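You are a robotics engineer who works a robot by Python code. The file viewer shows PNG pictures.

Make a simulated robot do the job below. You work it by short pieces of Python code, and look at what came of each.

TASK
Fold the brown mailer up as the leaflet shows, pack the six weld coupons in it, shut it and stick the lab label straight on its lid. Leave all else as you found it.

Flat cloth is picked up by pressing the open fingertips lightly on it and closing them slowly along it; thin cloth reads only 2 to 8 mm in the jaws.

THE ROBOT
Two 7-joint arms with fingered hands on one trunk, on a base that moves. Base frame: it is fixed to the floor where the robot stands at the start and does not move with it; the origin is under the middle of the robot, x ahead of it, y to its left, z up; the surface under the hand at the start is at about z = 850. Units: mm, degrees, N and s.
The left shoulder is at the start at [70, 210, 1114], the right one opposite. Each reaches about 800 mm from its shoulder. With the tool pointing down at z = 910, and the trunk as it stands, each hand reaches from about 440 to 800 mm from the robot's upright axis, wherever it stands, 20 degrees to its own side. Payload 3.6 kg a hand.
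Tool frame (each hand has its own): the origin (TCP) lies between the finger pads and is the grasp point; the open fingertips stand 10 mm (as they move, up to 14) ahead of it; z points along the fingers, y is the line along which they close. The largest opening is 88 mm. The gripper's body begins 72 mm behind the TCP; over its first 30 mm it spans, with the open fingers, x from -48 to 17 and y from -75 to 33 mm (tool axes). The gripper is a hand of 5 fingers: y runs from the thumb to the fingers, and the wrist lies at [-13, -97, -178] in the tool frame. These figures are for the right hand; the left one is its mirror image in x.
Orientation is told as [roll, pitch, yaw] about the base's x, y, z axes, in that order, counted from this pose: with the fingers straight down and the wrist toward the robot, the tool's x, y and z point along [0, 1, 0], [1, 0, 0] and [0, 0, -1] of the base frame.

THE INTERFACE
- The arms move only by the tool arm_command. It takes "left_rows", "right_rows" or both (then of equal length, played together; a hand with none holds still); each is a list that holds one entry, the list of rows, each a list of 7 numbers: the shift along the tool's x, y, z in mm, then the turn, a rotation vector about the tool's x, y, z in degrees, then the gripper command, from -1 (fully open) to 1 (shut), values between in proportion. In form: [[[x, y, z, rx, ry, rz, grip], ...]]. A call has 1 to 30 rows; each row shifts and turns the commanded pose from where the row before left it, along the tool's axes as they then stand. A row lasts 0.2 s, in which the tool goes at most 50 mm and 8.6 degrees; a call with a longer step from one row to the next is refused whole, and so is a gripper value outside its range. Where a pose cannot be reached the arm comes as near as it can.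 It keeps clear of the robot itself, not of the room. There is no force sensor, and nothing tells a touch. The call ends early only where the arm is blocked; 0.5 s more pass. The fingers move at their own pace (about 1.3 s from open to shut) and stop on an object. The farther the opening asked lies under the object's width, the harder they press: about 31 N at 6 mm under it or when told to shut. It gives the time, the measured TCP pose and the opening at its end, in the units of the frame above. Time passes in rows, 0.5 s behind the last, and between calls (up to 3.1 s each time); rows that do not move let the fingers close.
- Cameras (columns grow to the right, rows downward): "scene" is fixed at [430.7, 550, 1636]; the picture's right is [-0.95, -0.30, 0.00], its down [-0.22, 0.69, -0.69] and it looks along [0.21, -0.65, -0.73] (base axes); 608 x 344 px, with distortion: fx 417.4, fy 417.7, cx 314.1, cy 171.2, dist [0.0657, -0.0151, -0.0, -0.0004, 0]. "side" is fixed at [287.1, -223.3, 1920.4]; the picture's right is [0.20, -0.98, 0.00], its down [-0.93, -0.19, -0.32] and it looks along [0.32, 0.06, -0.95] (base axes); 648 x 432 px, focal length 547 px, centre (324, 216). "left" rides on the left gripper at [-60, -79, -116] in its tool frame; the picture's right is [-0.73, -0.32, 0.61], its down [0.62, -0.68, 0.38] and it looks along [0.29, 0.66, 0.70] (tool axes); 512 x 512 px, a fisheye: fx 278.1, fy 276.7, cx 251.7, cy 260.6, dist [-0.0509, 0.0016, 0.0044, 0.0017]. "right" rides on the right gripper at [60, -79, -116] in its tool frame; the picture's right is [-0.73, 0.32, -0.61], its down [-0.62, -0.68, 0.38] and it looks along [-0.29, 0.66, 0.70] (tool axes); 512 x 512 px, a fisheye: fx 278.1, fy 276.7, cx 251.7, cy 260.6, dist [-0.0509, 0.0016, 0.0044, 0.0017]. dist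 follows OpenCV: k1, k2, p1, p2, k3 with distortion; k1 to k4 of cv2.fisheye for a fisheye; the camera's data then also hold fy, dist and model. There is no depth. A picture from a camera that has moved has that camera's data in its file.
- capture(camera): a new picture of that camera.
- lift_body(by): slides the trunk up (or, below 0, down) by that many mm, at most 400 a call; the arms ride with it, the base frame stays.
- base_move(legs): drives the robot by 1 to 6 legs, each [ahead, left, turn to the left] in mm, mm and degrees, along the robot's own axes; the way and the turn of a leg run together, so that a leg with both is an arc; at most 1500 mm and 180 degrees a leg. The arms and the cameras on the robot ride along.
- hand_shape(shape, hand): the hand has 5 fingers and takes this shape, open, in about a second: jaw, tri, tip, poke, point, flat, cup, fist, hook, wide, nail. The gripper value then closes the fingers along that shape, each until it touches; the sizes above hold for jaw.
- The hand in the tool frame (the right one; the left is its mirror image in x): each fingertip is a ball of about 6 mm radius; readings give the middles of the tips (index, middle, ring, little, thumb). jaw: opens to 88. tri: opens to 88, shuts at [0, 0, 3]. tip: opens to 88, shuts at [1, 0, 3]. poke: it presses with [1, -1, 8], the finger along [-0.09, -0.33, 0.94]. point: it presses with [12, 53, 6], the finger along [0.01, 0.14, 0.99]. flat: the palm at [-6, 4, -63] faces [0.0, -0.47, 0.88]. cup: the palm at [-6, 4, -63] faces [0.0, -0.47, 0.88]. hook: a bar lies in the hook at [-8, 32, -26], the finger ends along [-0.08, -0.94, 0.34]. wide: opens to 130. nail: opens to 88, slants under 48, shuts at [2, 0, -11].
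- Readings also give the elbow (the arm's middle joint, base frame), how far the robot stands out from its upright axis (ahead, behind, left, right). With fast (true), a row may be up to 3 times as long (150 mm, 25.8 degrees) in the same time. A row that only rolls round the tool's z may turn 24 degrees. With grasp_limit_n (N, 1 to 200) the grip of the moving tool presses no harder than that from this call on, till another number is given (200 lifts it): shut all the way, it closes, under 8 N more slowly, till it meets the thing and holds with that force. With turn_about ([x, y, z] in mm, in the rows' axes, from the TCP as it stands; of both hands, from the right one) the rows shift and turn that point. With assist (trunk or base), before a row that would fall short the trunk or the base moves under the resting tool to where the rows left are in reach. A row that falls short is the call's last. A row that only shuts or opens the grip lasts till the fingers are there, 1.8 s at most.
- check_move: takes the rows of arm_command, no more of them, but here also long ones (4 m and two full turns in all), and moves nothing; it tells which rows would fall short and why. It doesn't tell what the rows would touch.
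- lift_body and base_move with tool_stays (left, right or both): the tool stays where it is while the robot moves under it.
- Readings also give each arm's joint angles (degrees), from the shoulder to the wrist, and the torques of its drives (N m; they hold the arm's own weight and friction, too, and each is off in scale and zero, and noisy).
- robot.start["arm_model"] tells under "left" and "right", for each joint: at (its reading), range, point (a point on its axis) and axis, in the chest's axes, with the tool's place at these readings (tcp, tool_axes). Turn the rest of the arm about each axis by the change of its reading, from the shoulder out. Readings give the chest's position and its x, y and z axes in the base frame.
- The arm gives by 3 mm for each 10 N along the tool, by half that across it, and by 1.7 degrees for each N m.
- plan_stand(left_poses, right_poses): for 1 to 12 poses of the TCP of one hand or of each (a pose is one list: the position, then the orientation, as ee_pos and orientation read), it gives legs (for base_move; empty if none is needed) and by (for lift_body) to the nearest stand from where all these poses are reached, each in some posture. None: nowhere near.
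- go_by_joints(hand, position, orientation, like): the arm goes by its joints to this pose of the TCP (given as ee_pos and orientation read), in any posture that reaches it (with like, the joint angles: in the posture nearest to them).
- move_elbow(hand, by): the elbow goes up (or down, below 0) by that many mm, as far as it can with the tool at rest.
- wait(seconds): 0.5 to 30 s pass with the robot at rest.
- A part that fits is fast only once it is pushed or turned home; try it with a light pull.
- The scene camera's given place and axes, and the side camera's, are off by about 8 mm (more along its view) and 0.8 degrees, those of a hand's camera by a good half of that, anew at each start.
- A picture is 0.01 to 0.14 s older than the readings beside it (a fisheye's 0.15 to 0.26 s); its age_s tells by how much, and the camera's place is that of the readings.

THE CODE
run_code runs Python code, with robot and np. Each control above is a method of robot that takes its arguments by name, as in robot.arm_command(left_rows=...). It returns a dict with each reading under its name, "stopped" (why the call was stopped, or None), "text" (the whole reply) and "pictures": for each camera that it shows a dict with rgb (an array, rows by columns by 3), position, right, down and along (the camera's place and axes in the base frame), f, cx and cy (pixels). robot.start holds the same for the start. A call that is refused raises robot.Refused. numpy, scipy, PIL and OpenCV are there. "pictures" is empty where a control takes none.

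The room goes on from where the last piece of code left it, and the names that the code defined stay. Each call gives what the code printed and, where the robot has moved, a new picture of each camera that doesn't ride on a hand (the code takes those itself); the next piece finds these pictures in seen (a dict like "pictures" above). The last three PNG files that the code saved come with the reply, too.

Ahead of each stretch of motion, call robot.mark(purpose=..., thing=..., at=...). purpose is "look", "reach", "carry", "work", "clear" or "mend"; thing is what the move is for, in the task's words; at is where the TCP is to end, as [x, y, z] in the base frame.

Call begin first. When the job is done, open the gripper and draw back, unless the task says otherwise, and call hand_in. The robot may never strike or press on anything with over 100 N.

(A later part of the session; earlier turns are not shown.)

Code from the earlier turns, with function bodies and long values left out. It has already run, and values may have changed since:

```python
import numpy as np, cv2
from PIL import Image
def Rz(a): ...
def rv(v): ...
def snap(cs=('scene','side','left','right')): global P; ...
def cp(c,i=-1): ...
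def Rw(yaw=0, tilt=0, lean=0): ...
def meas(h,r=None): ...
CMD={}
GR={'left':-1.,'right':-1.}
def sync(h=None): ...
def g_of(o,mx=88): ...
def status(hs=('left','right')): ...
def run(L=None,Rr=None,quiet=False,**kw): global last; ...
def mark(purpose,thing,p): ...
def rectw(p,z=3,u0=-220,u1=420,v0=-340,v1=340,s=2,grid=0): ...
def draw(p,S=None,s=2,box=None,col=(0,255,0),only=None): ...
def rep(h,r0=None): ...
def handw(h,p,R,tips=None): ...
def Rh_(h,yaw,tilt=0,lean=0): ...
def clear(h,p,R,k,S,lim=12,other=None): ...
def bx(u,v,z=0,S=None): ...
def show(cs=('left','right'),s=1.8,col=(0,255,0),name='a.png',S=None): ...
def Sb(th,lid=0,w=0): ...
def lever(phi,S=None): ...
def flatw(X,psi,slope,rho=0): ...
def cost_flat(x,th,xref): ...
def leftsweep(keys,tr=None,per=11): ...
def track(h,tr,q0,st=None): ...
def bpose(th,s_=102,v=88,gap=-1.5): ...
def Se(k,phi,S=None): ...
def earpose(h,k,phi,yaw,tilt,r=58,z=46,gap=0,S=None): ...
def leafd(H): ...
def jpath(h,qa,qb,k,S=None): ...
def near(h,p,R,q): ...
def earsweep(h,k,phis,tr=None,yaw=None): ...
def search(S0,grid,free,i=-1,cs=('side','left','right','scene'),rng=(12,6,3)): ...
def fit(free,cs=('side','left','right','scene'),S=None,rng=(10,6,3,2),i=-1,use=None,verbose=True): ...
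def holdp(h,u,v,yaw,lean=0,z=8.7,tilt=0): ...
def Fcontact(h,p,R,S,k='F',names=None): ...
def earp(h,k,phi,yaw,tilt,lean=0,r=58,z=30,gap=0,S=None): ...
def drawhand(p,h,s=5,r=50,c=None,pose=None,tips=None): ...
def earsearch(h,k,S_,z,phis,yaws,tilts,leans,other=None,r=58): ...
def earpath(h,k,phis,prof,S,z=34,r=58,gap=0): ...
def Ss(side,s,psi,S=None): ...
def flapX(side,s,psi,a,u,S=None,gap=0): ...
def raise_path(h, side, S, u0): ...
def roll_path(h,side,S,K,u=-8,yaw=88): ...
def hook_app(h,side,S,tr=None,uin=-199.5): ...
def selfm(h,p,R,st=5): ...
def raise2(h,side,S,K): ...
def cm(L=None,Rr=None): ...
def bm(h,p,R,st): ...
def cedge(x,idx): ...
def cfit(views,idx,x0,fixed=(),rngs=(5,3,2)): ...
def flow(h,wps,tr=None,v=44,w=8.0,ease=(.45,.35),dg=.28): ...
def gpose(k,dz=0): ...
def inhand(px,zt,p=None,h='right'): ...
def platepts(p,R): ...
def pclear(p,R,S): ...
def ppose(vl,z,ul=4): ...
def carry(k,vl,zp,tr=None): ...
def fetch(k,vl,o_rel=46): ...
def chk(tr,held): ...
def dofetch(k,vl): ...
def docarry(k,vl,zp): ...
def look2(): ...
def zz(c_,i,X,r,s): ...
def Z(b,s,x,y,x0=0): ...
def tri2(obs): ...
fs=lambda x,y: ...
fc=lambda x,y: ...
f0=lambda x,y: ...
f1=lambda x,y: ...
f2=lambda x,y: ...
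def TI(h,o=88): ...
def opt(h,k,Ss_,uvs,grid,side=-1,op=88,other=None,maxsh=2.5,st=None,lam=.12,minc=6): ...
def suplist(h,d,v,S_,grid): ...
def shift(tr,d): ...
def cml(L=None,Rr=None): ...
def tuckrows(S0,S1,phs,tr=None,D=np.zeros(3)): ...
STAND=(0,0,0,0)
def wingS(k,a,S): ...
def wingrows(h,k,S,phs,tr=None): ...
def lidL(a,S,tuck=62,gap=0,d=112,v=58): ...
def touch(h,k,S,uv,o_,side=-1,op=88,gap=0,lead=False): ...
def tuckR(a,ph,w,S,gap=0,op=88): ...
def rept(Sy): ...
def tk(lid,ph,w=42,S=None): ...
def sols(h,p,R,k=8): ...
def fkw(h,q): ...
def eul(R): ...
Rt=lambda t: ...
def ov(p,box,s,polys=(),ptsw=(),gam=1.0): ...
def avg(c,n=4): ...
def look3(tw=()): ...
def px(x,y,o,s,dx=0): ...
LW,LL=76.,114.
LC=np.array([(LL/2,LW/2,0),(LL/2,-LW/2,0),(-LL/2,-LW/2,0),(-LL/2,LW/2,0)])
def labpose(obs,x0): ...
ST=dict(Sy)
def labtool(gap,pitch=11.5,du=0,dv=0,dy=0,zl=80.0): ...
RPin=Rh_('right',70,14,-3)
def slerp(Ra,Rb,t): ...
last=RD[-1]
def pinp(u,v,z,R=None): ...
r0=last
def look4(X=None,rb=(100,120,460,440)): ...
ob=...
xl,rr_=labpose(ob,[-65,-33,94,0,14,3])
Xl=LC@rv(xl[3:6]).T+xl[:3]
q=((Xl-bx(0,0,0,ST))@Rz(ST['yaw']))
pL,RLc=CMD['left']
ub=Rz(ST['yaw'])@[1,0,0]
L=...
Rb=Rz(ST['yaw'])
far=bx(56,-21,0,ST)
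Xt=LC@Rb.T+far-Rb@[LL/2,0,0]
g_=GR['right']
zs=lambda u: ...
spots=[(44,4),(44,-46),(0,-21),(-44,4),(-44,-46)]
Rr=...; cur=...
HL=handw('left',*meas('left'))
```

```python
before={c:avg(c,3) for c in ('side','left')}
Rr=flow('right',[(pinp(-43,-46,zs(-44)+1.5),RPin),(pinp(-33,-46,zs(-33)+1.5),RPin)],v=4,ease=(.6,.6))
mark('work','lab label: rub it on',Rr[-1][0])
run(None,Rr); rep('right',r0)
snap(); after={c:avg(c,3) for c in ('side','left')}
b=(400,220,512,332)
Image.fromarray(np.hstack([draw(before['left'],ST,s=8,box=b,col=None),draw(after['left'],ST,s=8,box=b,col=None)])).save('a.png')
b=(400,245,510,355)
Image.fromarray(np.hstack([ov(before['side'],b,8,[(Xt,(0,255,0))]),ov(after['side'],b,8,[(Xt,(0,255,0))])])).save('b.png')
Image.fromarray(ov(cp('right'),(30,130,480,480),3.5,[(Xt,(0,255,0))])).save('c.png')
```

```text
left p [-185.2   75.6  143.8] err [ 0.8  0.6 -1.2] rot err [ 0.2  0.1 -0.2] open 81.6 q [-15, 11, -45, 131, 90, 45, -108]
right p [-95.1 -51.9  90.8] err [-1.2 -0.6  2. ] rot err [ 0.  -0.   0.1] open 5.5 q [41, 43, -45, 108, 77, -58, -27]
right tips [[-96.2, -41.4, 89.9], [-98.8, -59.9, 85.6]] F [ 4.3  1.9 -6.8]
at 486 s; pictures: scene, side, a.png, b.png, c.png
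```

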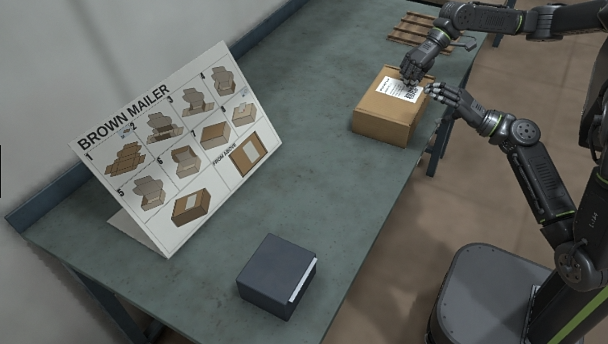

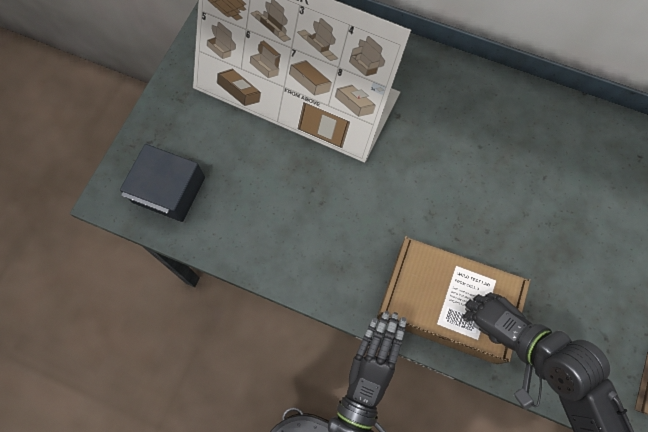

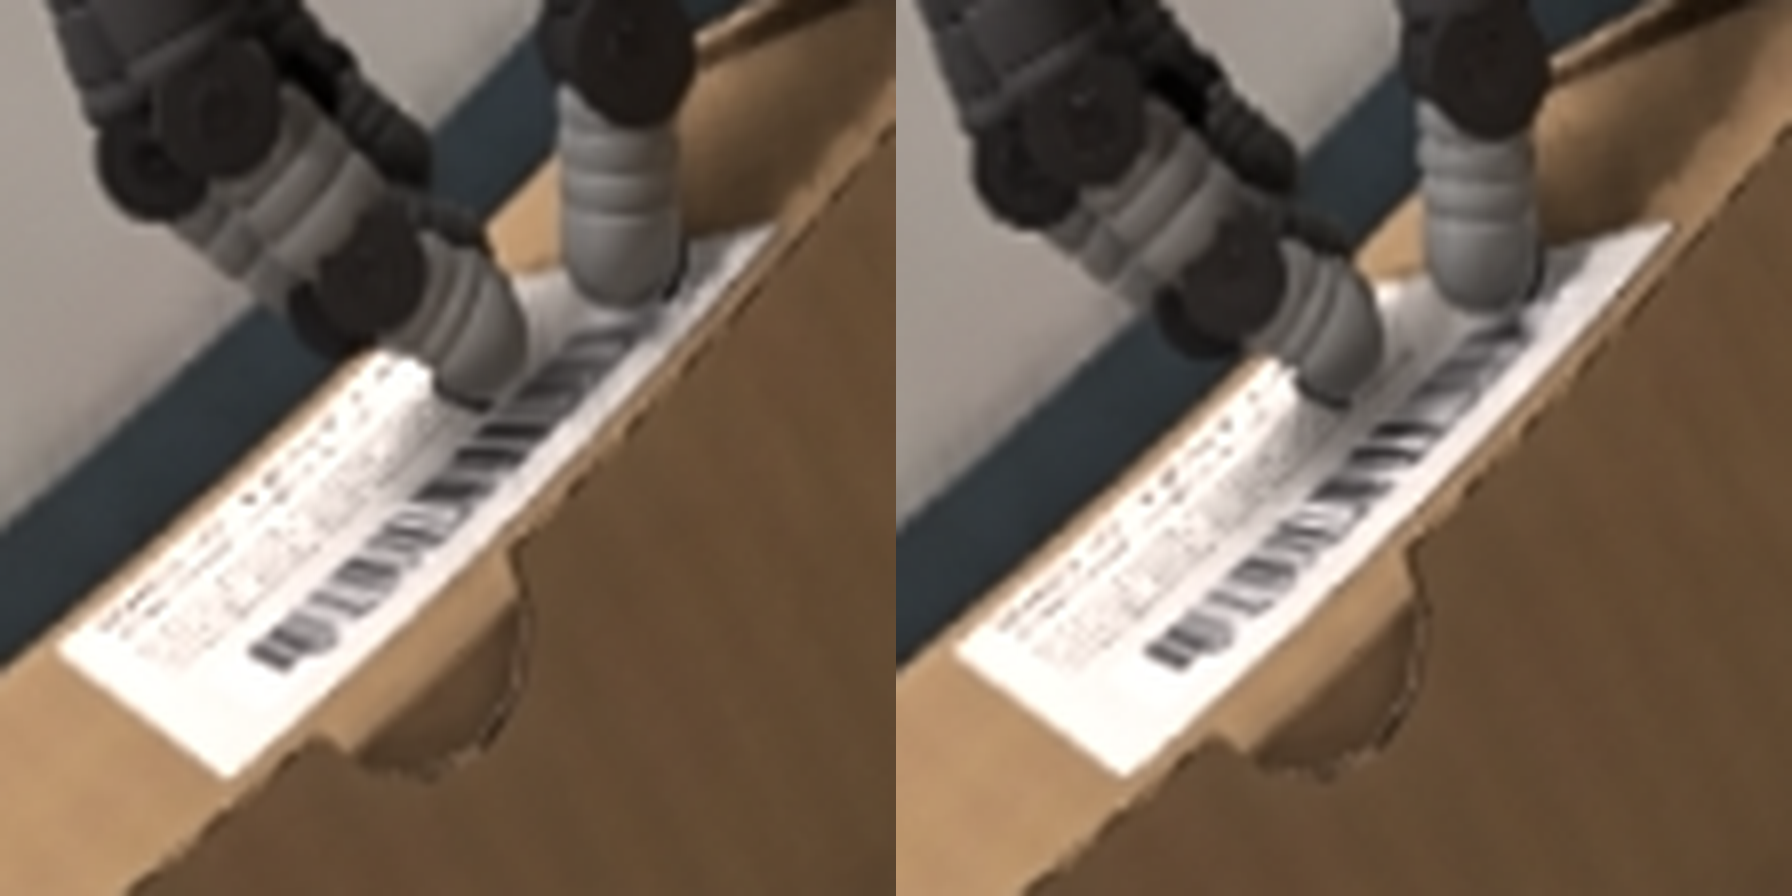

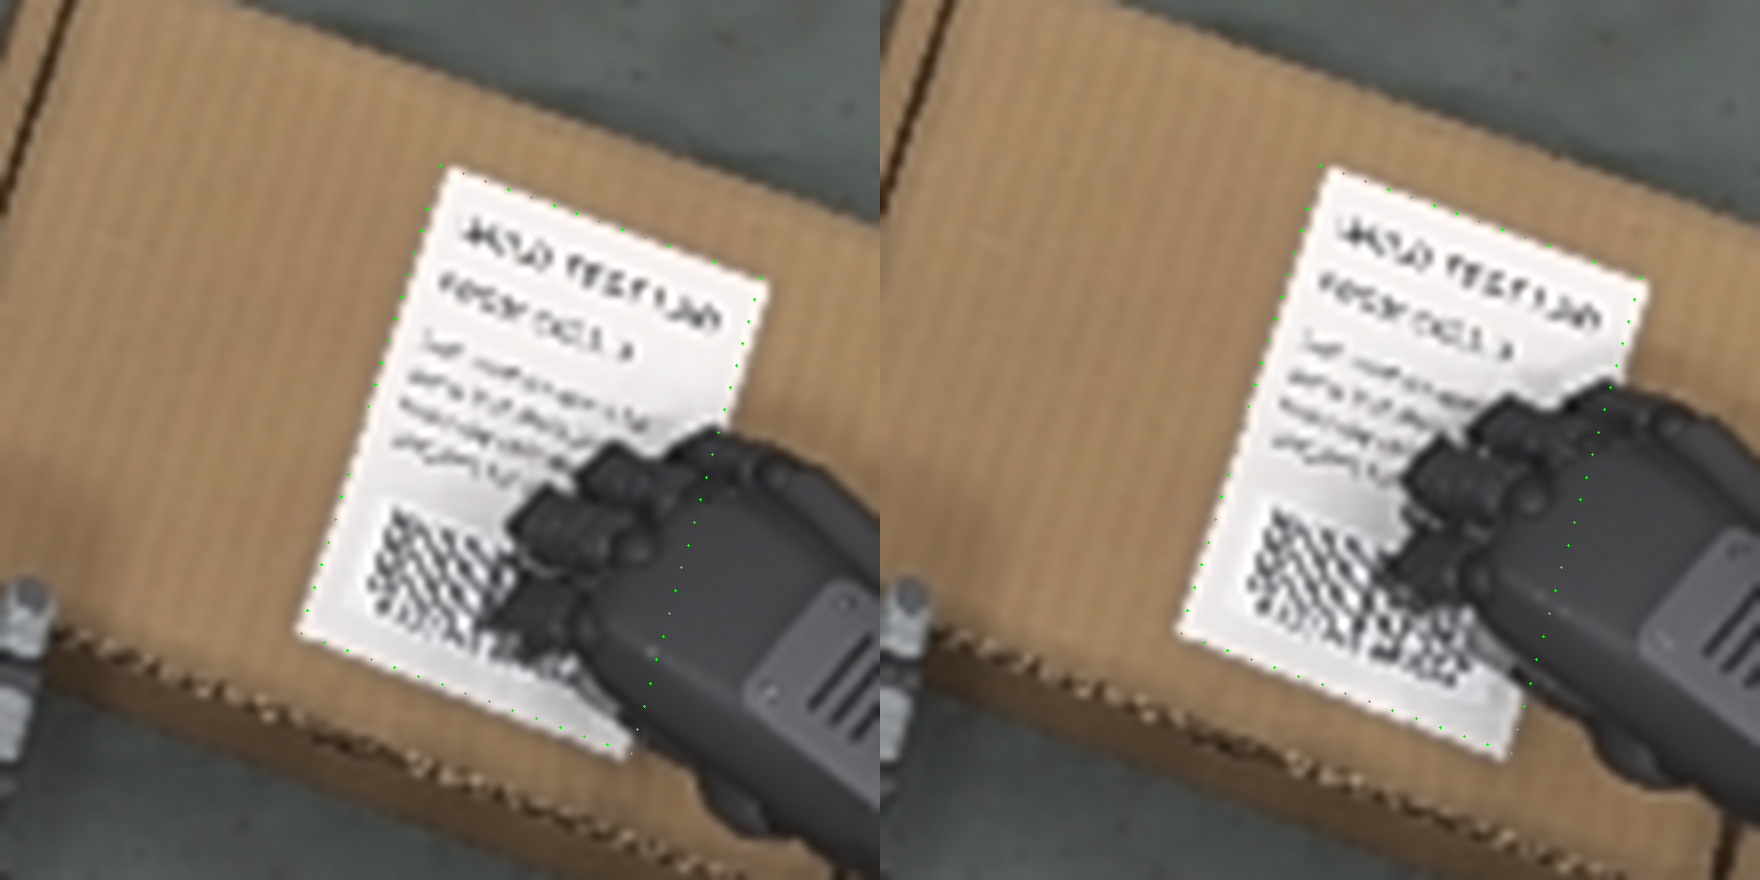

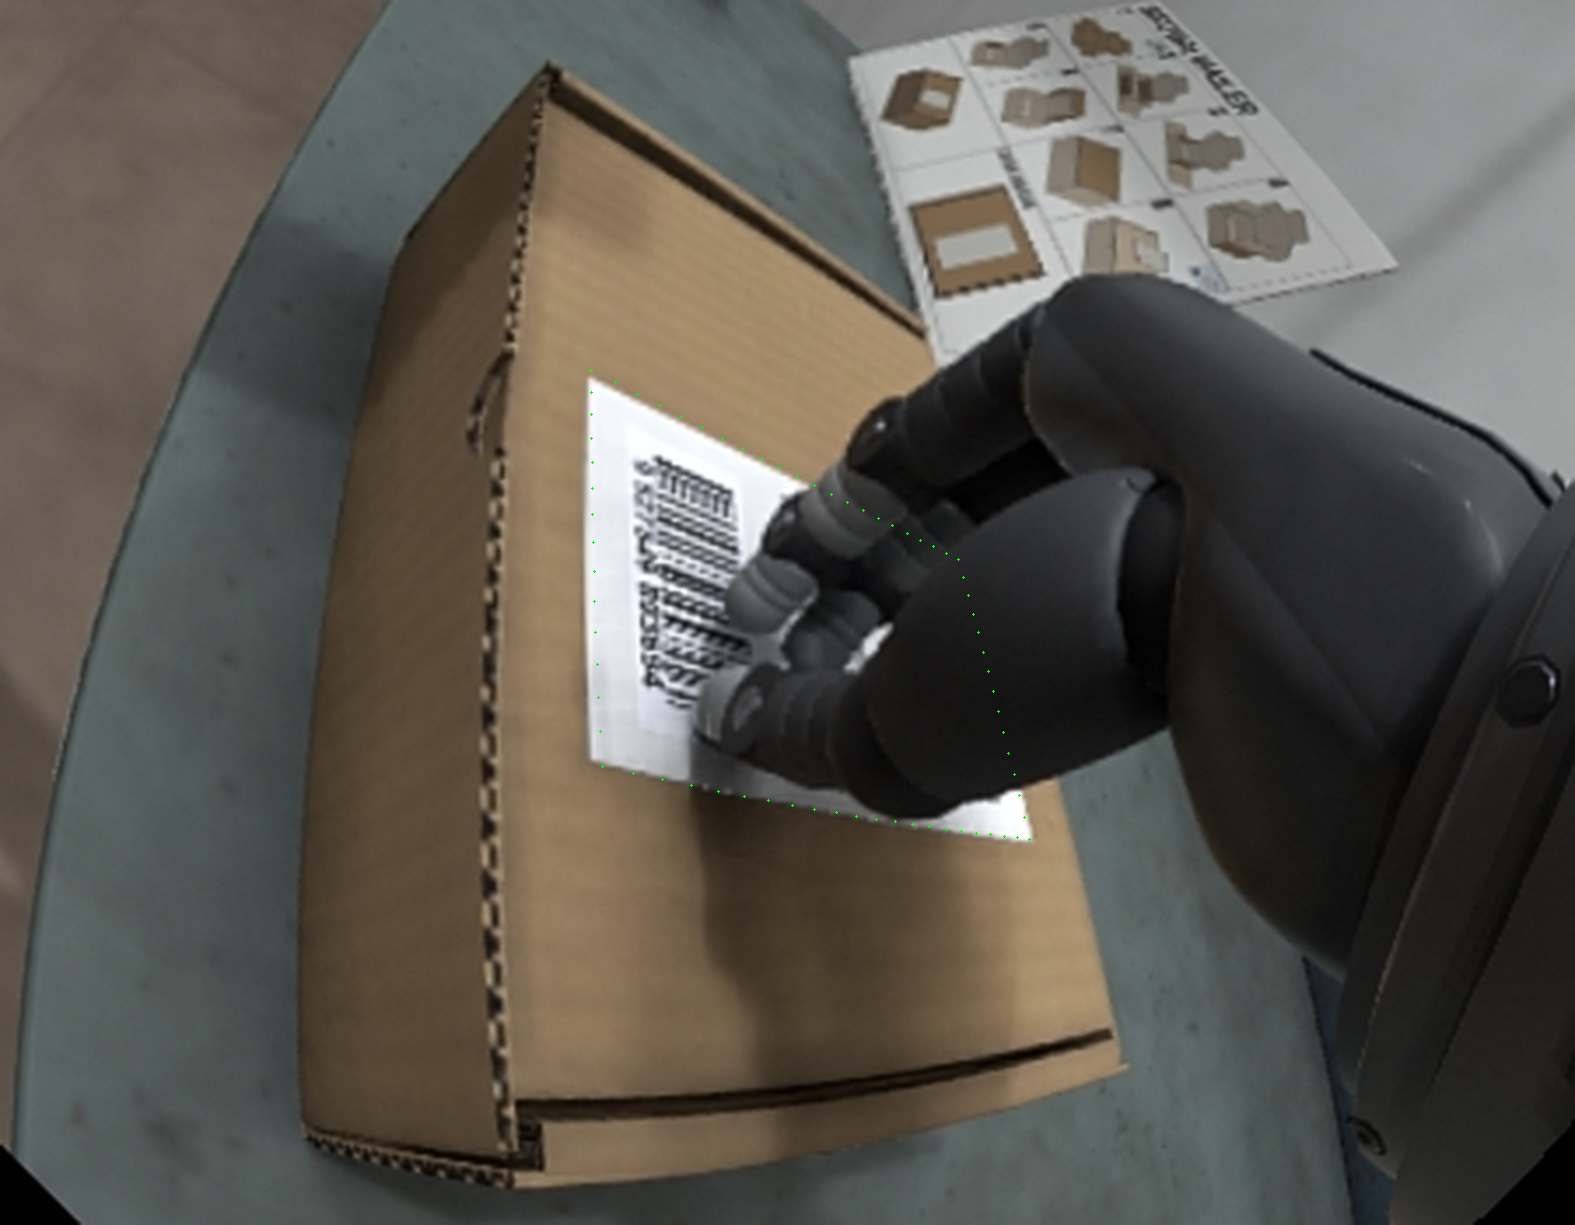

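```python
pR,RRc=CMD['right']
pE=np.array([-165,-185,190.])
Rr=flow('right',[(pR+[0,-1,22],RRc,GR['right']),(np.array([-125,-110,160.]),Rh_('right',66,18,-2),0),(pE,Rh_('right',60,22,0),-1)],v=40,ease=(.35,.35))
print(cml(None,Rr),[clear('right',x[0],x[1],88*(1-x[2])/2,ST,lim=10) for x in Rr])
mark('clear','mailer',pE)
run(None,Rr)
snap(); ps=avg('side',6); pc=avg('scene',6)
top=rectw(ps,z=79,u0=-170,u1=40,v0=-150,v1=130,s=4)
top=np.array(top); Image.fromarray(top).save('a.png')
st=robot.start['pictures']
Image.fromarray(np.vstack([np.hstack([np.pad(st['scene']['rgb'],((0,88),(0,0),(0,0))),st['side']['rgb']]),np.hstack([np.pad(pc['rgb'],((0,88),(0,0),(0,0))),ps['rgb']])])).resize((1884,1296),Image.LANCZOS).save('b.png')
show(col=None,name='c.png')
```

```text
['every row is in reach'] [{}, {}, {}, {}, {}, {}, {}, {}, {}, {}]
left p [-184.7   75.2  143.6] err [ 1.3  0.2 -1.4] rot err [ 0.3  0.1 -0.2] open 81.6 q [-15, 11, -45, 131, 90, 45, -108]
right p [-168.1 -184.8  191.2] err [-3.1  0.2  1.2] rot err [ 0.  -0.3  0.1] open 82.9 q [17, 83, -18, 126, 114, -40, -37]
at 492 s; pictures: scene, side, a.png, b.png, c.png
```

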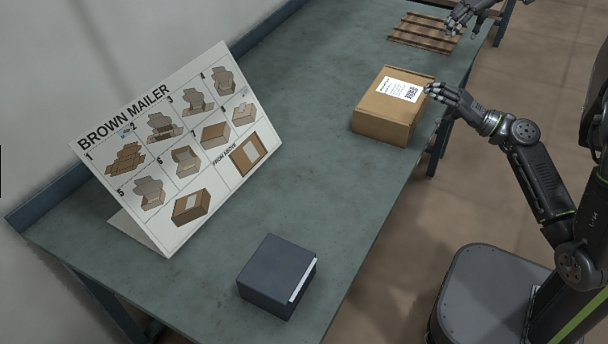

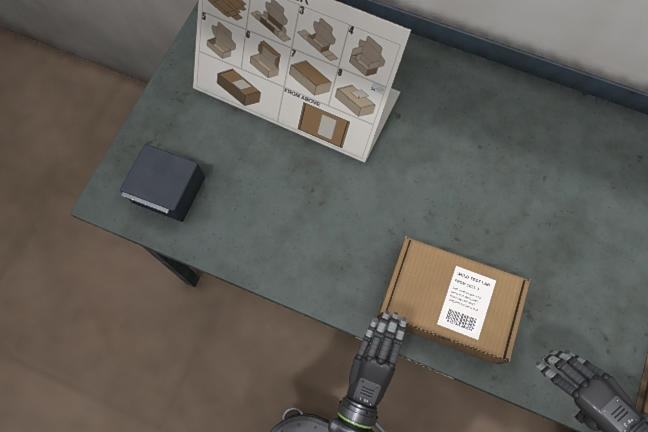

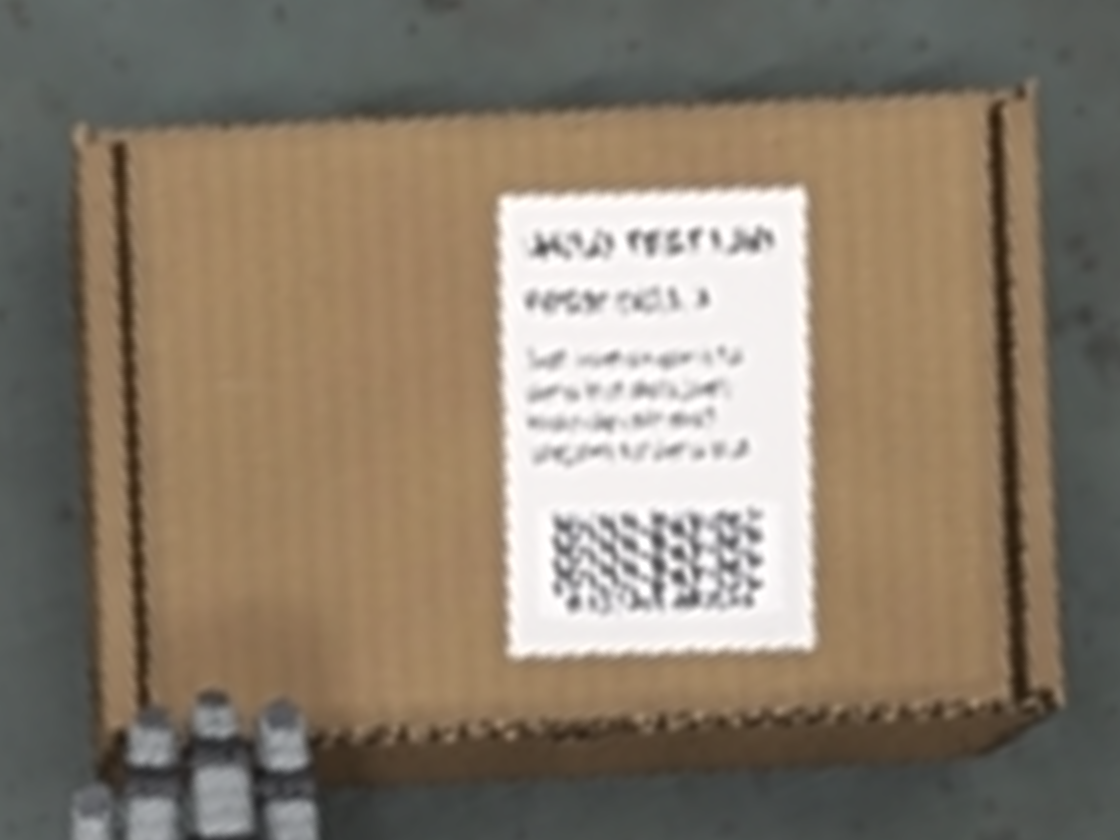

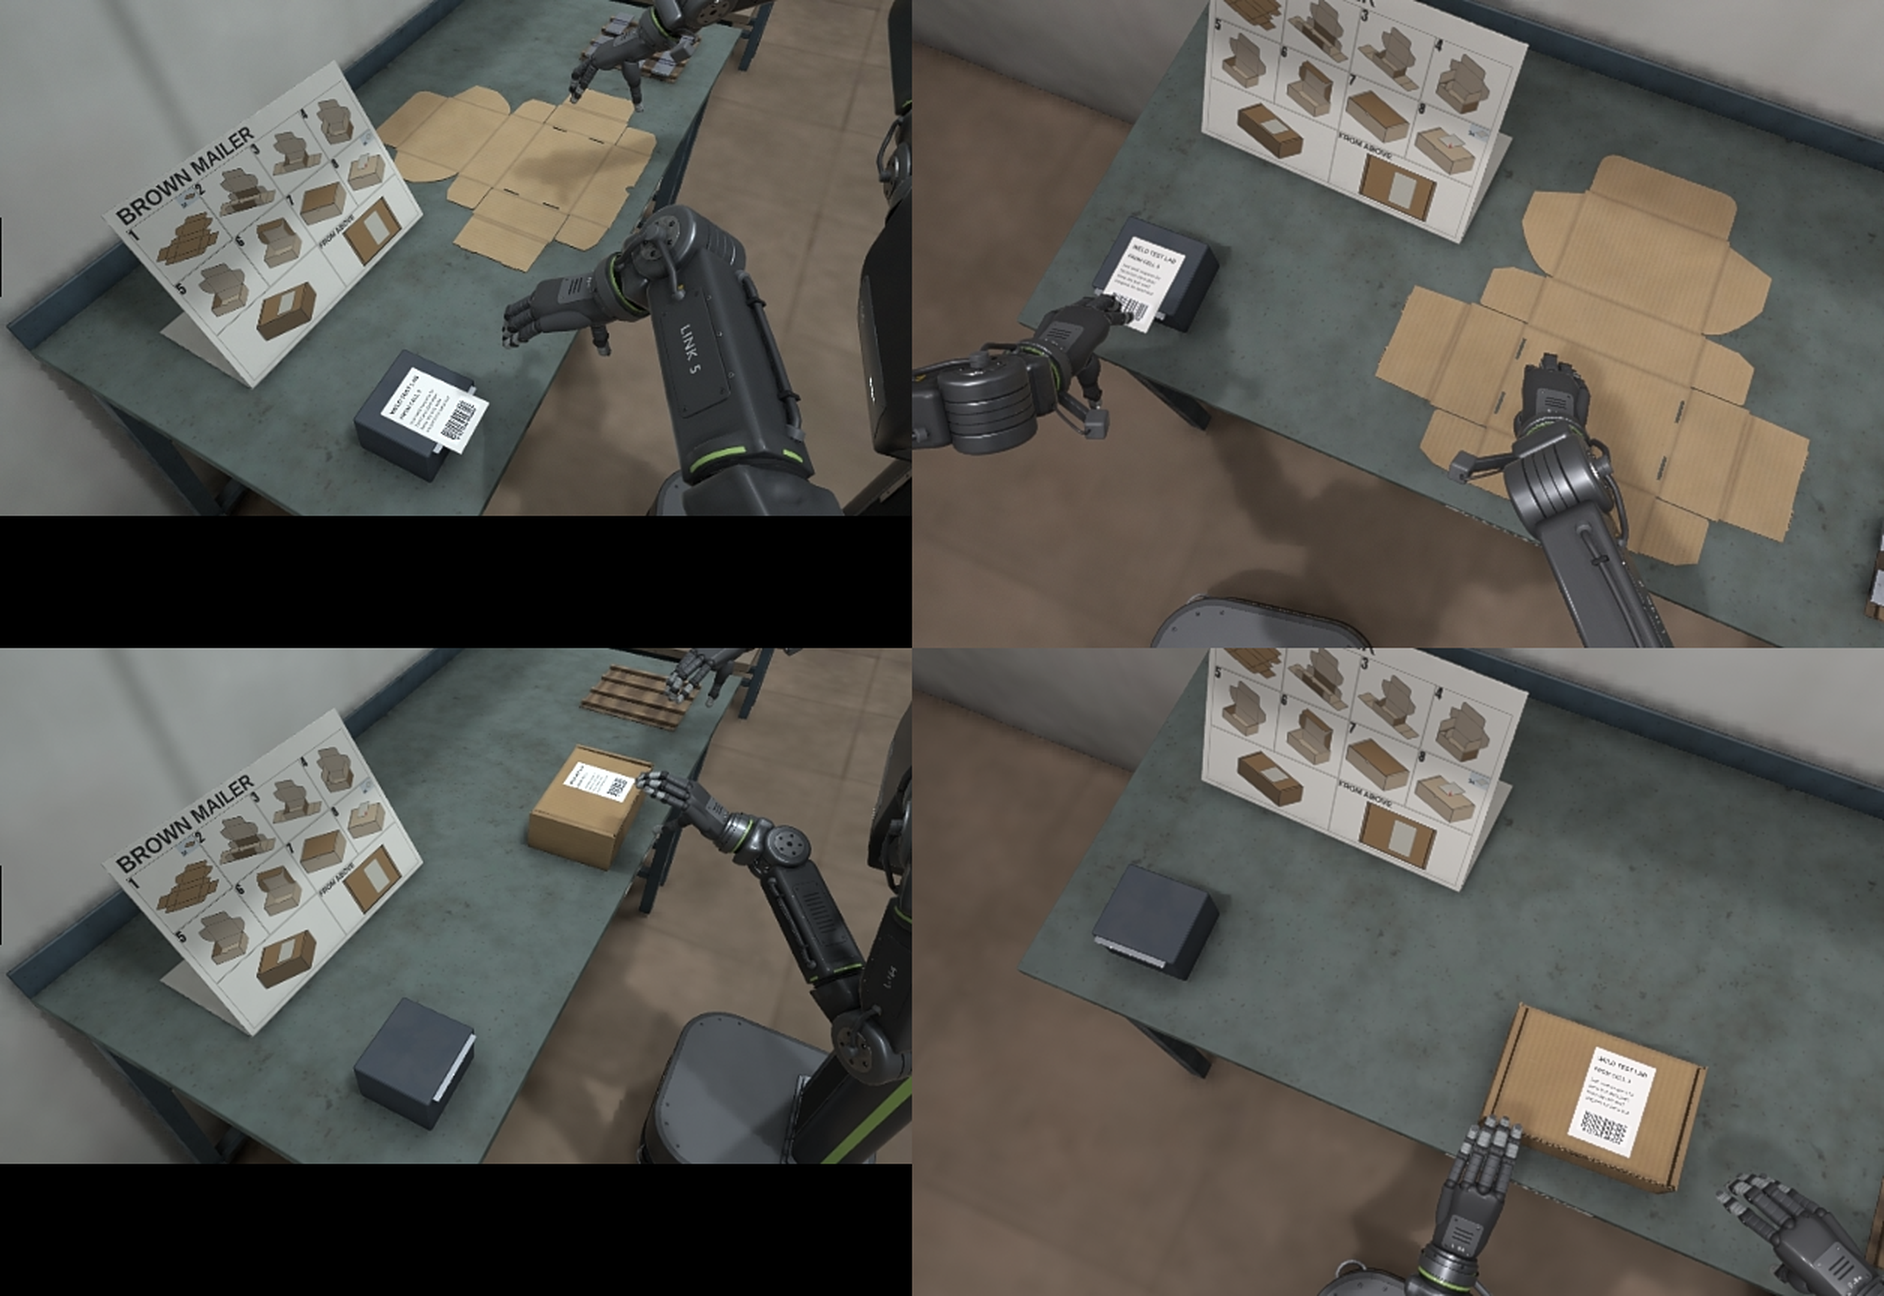

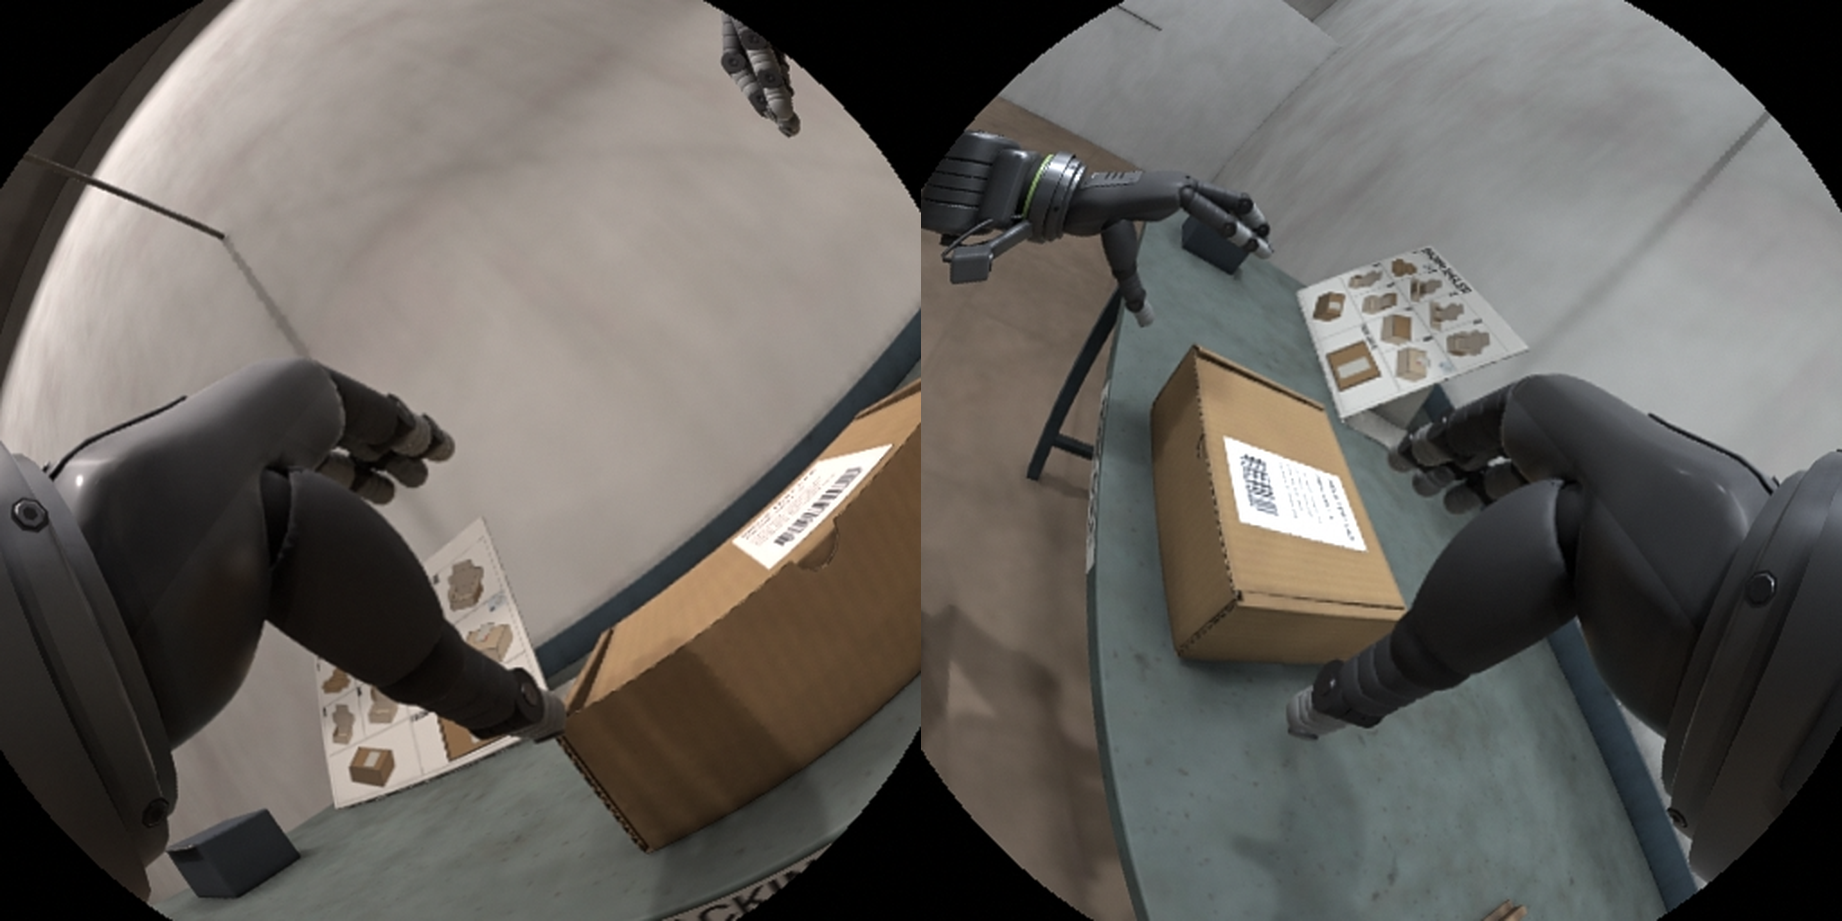

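```python
pL,RLc=CMD['left']
best=None
for pE,RE in [(np.array([-185,115,225.]),Rw(-4,66,0)),(np.array([-180,100,225.]),Rw(-6,66,0)),(np.array([-175,90,230.]),Rw(-8,68,0))]:
    L=flow('left',[(pE,RE,-1)],v=36,ease=(.45,.4)); t=cml(L); print(pE,t)
    if best is None and t==['every row is in reach']: best=L
if best:
    mark('clear','mailer',best[-1][0]); run(best)
    snap(); print(clear('left',*meas('left'),88.,ST,lim=150).get('F'),clear('right',*meas('right'),88.,ST,lim=150).get('F'))
    ps=avg('side',4); Image.fromarray(np.array(rectw(ps,z=79,u0=-170,u1=40,v0=-150,v1=130,s=4))).save('a.png'); show(col=None,name='c.png')
```

```text
[-185.  115.  225.] ['left hand would fall short: row 3, 4 (row 3: joint 4 at its end (1 is at the shoulder); short by 10.0 mm and 1.0 degrees; the last pose is in reach with the trunk moved by 50.0 mm; with assist the robot looks for a place from which the rows are in reach)']
[-180.  100.  225.] ['left hand would fall short: row 3, 4 (row 3: joint 4 at its end (1 is at the shoulder); short by 3.0 mm and 0.0 degrees; the last pose is in reach with the trunk moved by 50.0 mm; with assist the robot looks for a place from which the rows are in reach)']
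[-175.   90.  230.] ['left hand would fall short: row 4 (row 4: joint 4 at its end (1 is at the shoulder); short by 8.0 mm and 1.0 degrees; the last pose is in reach with the trunk moved by 50.0 mm; with assist the robot looks for a place from which the rows are in reach)']
at 494 s; pictures: scene, side
```

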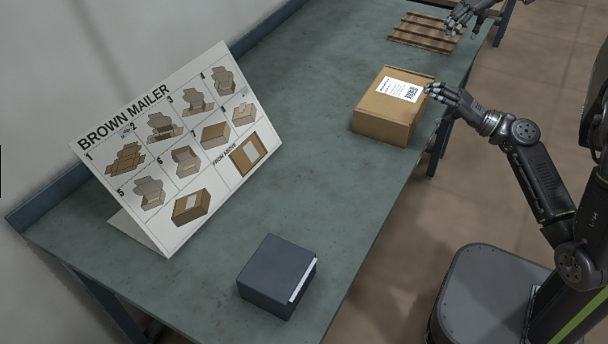

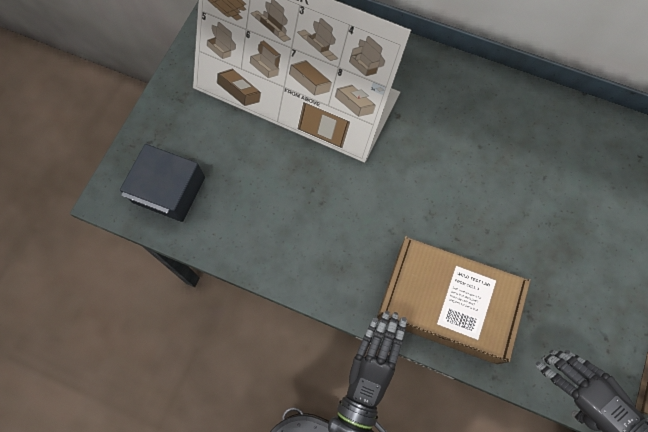

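```python
mark('clear','mailer',CMD['left'][0]+[0,0,90])
last=robot.lift_body(by=90); print(last['stopped']); sync(); status()
snap(); print({h:min(v[0] if isinstance(v,tuple) else v for v in clear(h,*meas(h),88.,ST,lim=400).values()) for h in ('left','right')})
ps=avg('side',4); Image.fromarray(np.array(rectw(ps,z=79,u0=-170,u1=40,v0=-150,v1=130,s=4))).save('a.png'); show(col=None,name='c.png')
```

```text
None
left p [-184.7   75.   233.3] err [0. 0. 0.] rot err [0. 0. 0.] open 81.6 q [-15, 12, -45, 130, 90, 46, -108]
right p [-165.9 -186.7  279.9] err [0. 0. 0.] rot err [0. 0. 0.] open 82.9 q [18, 83, -20, 126, 114, -39, -37]
{'left': 115, 'right': 202}
at 496 s; pictures: scene, side, a.png, c.png
```

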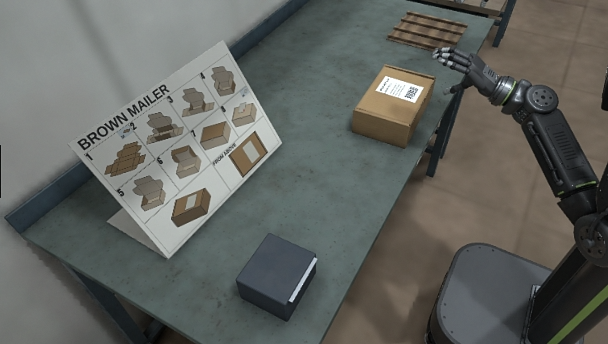

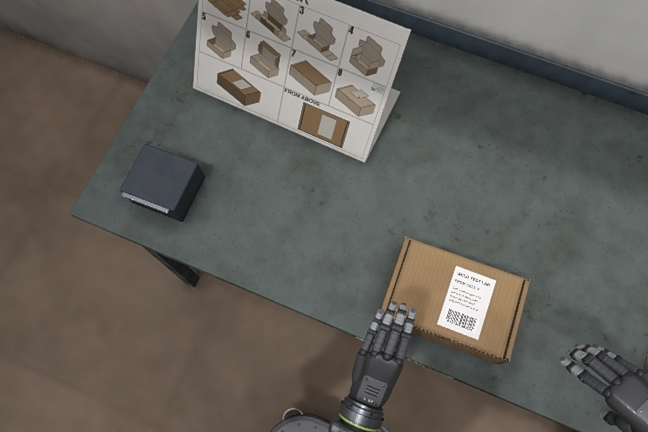

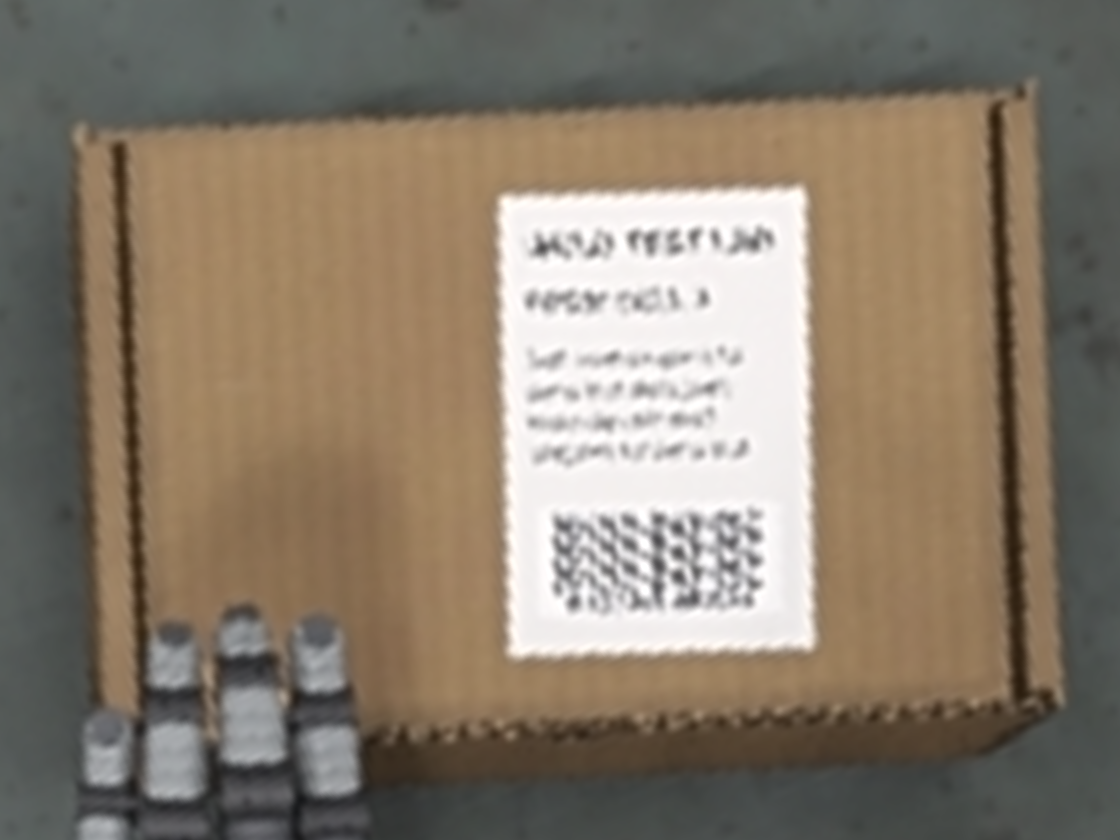

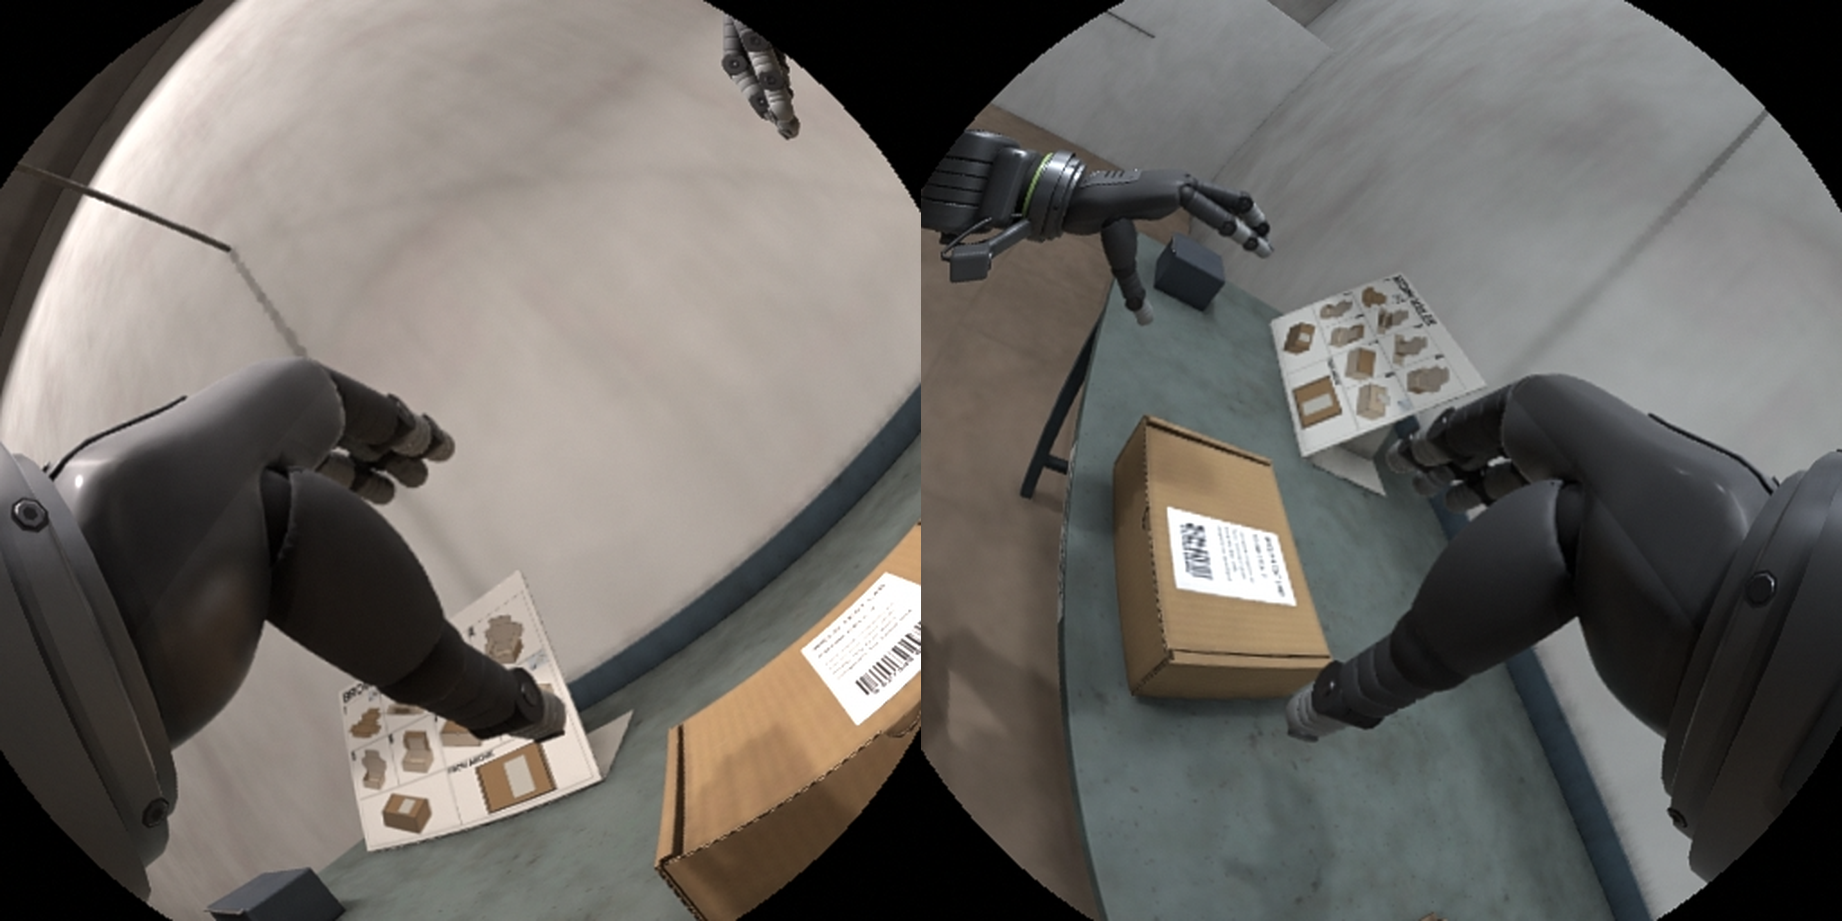

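Request:
hand_in()

```text
Handed in.
```

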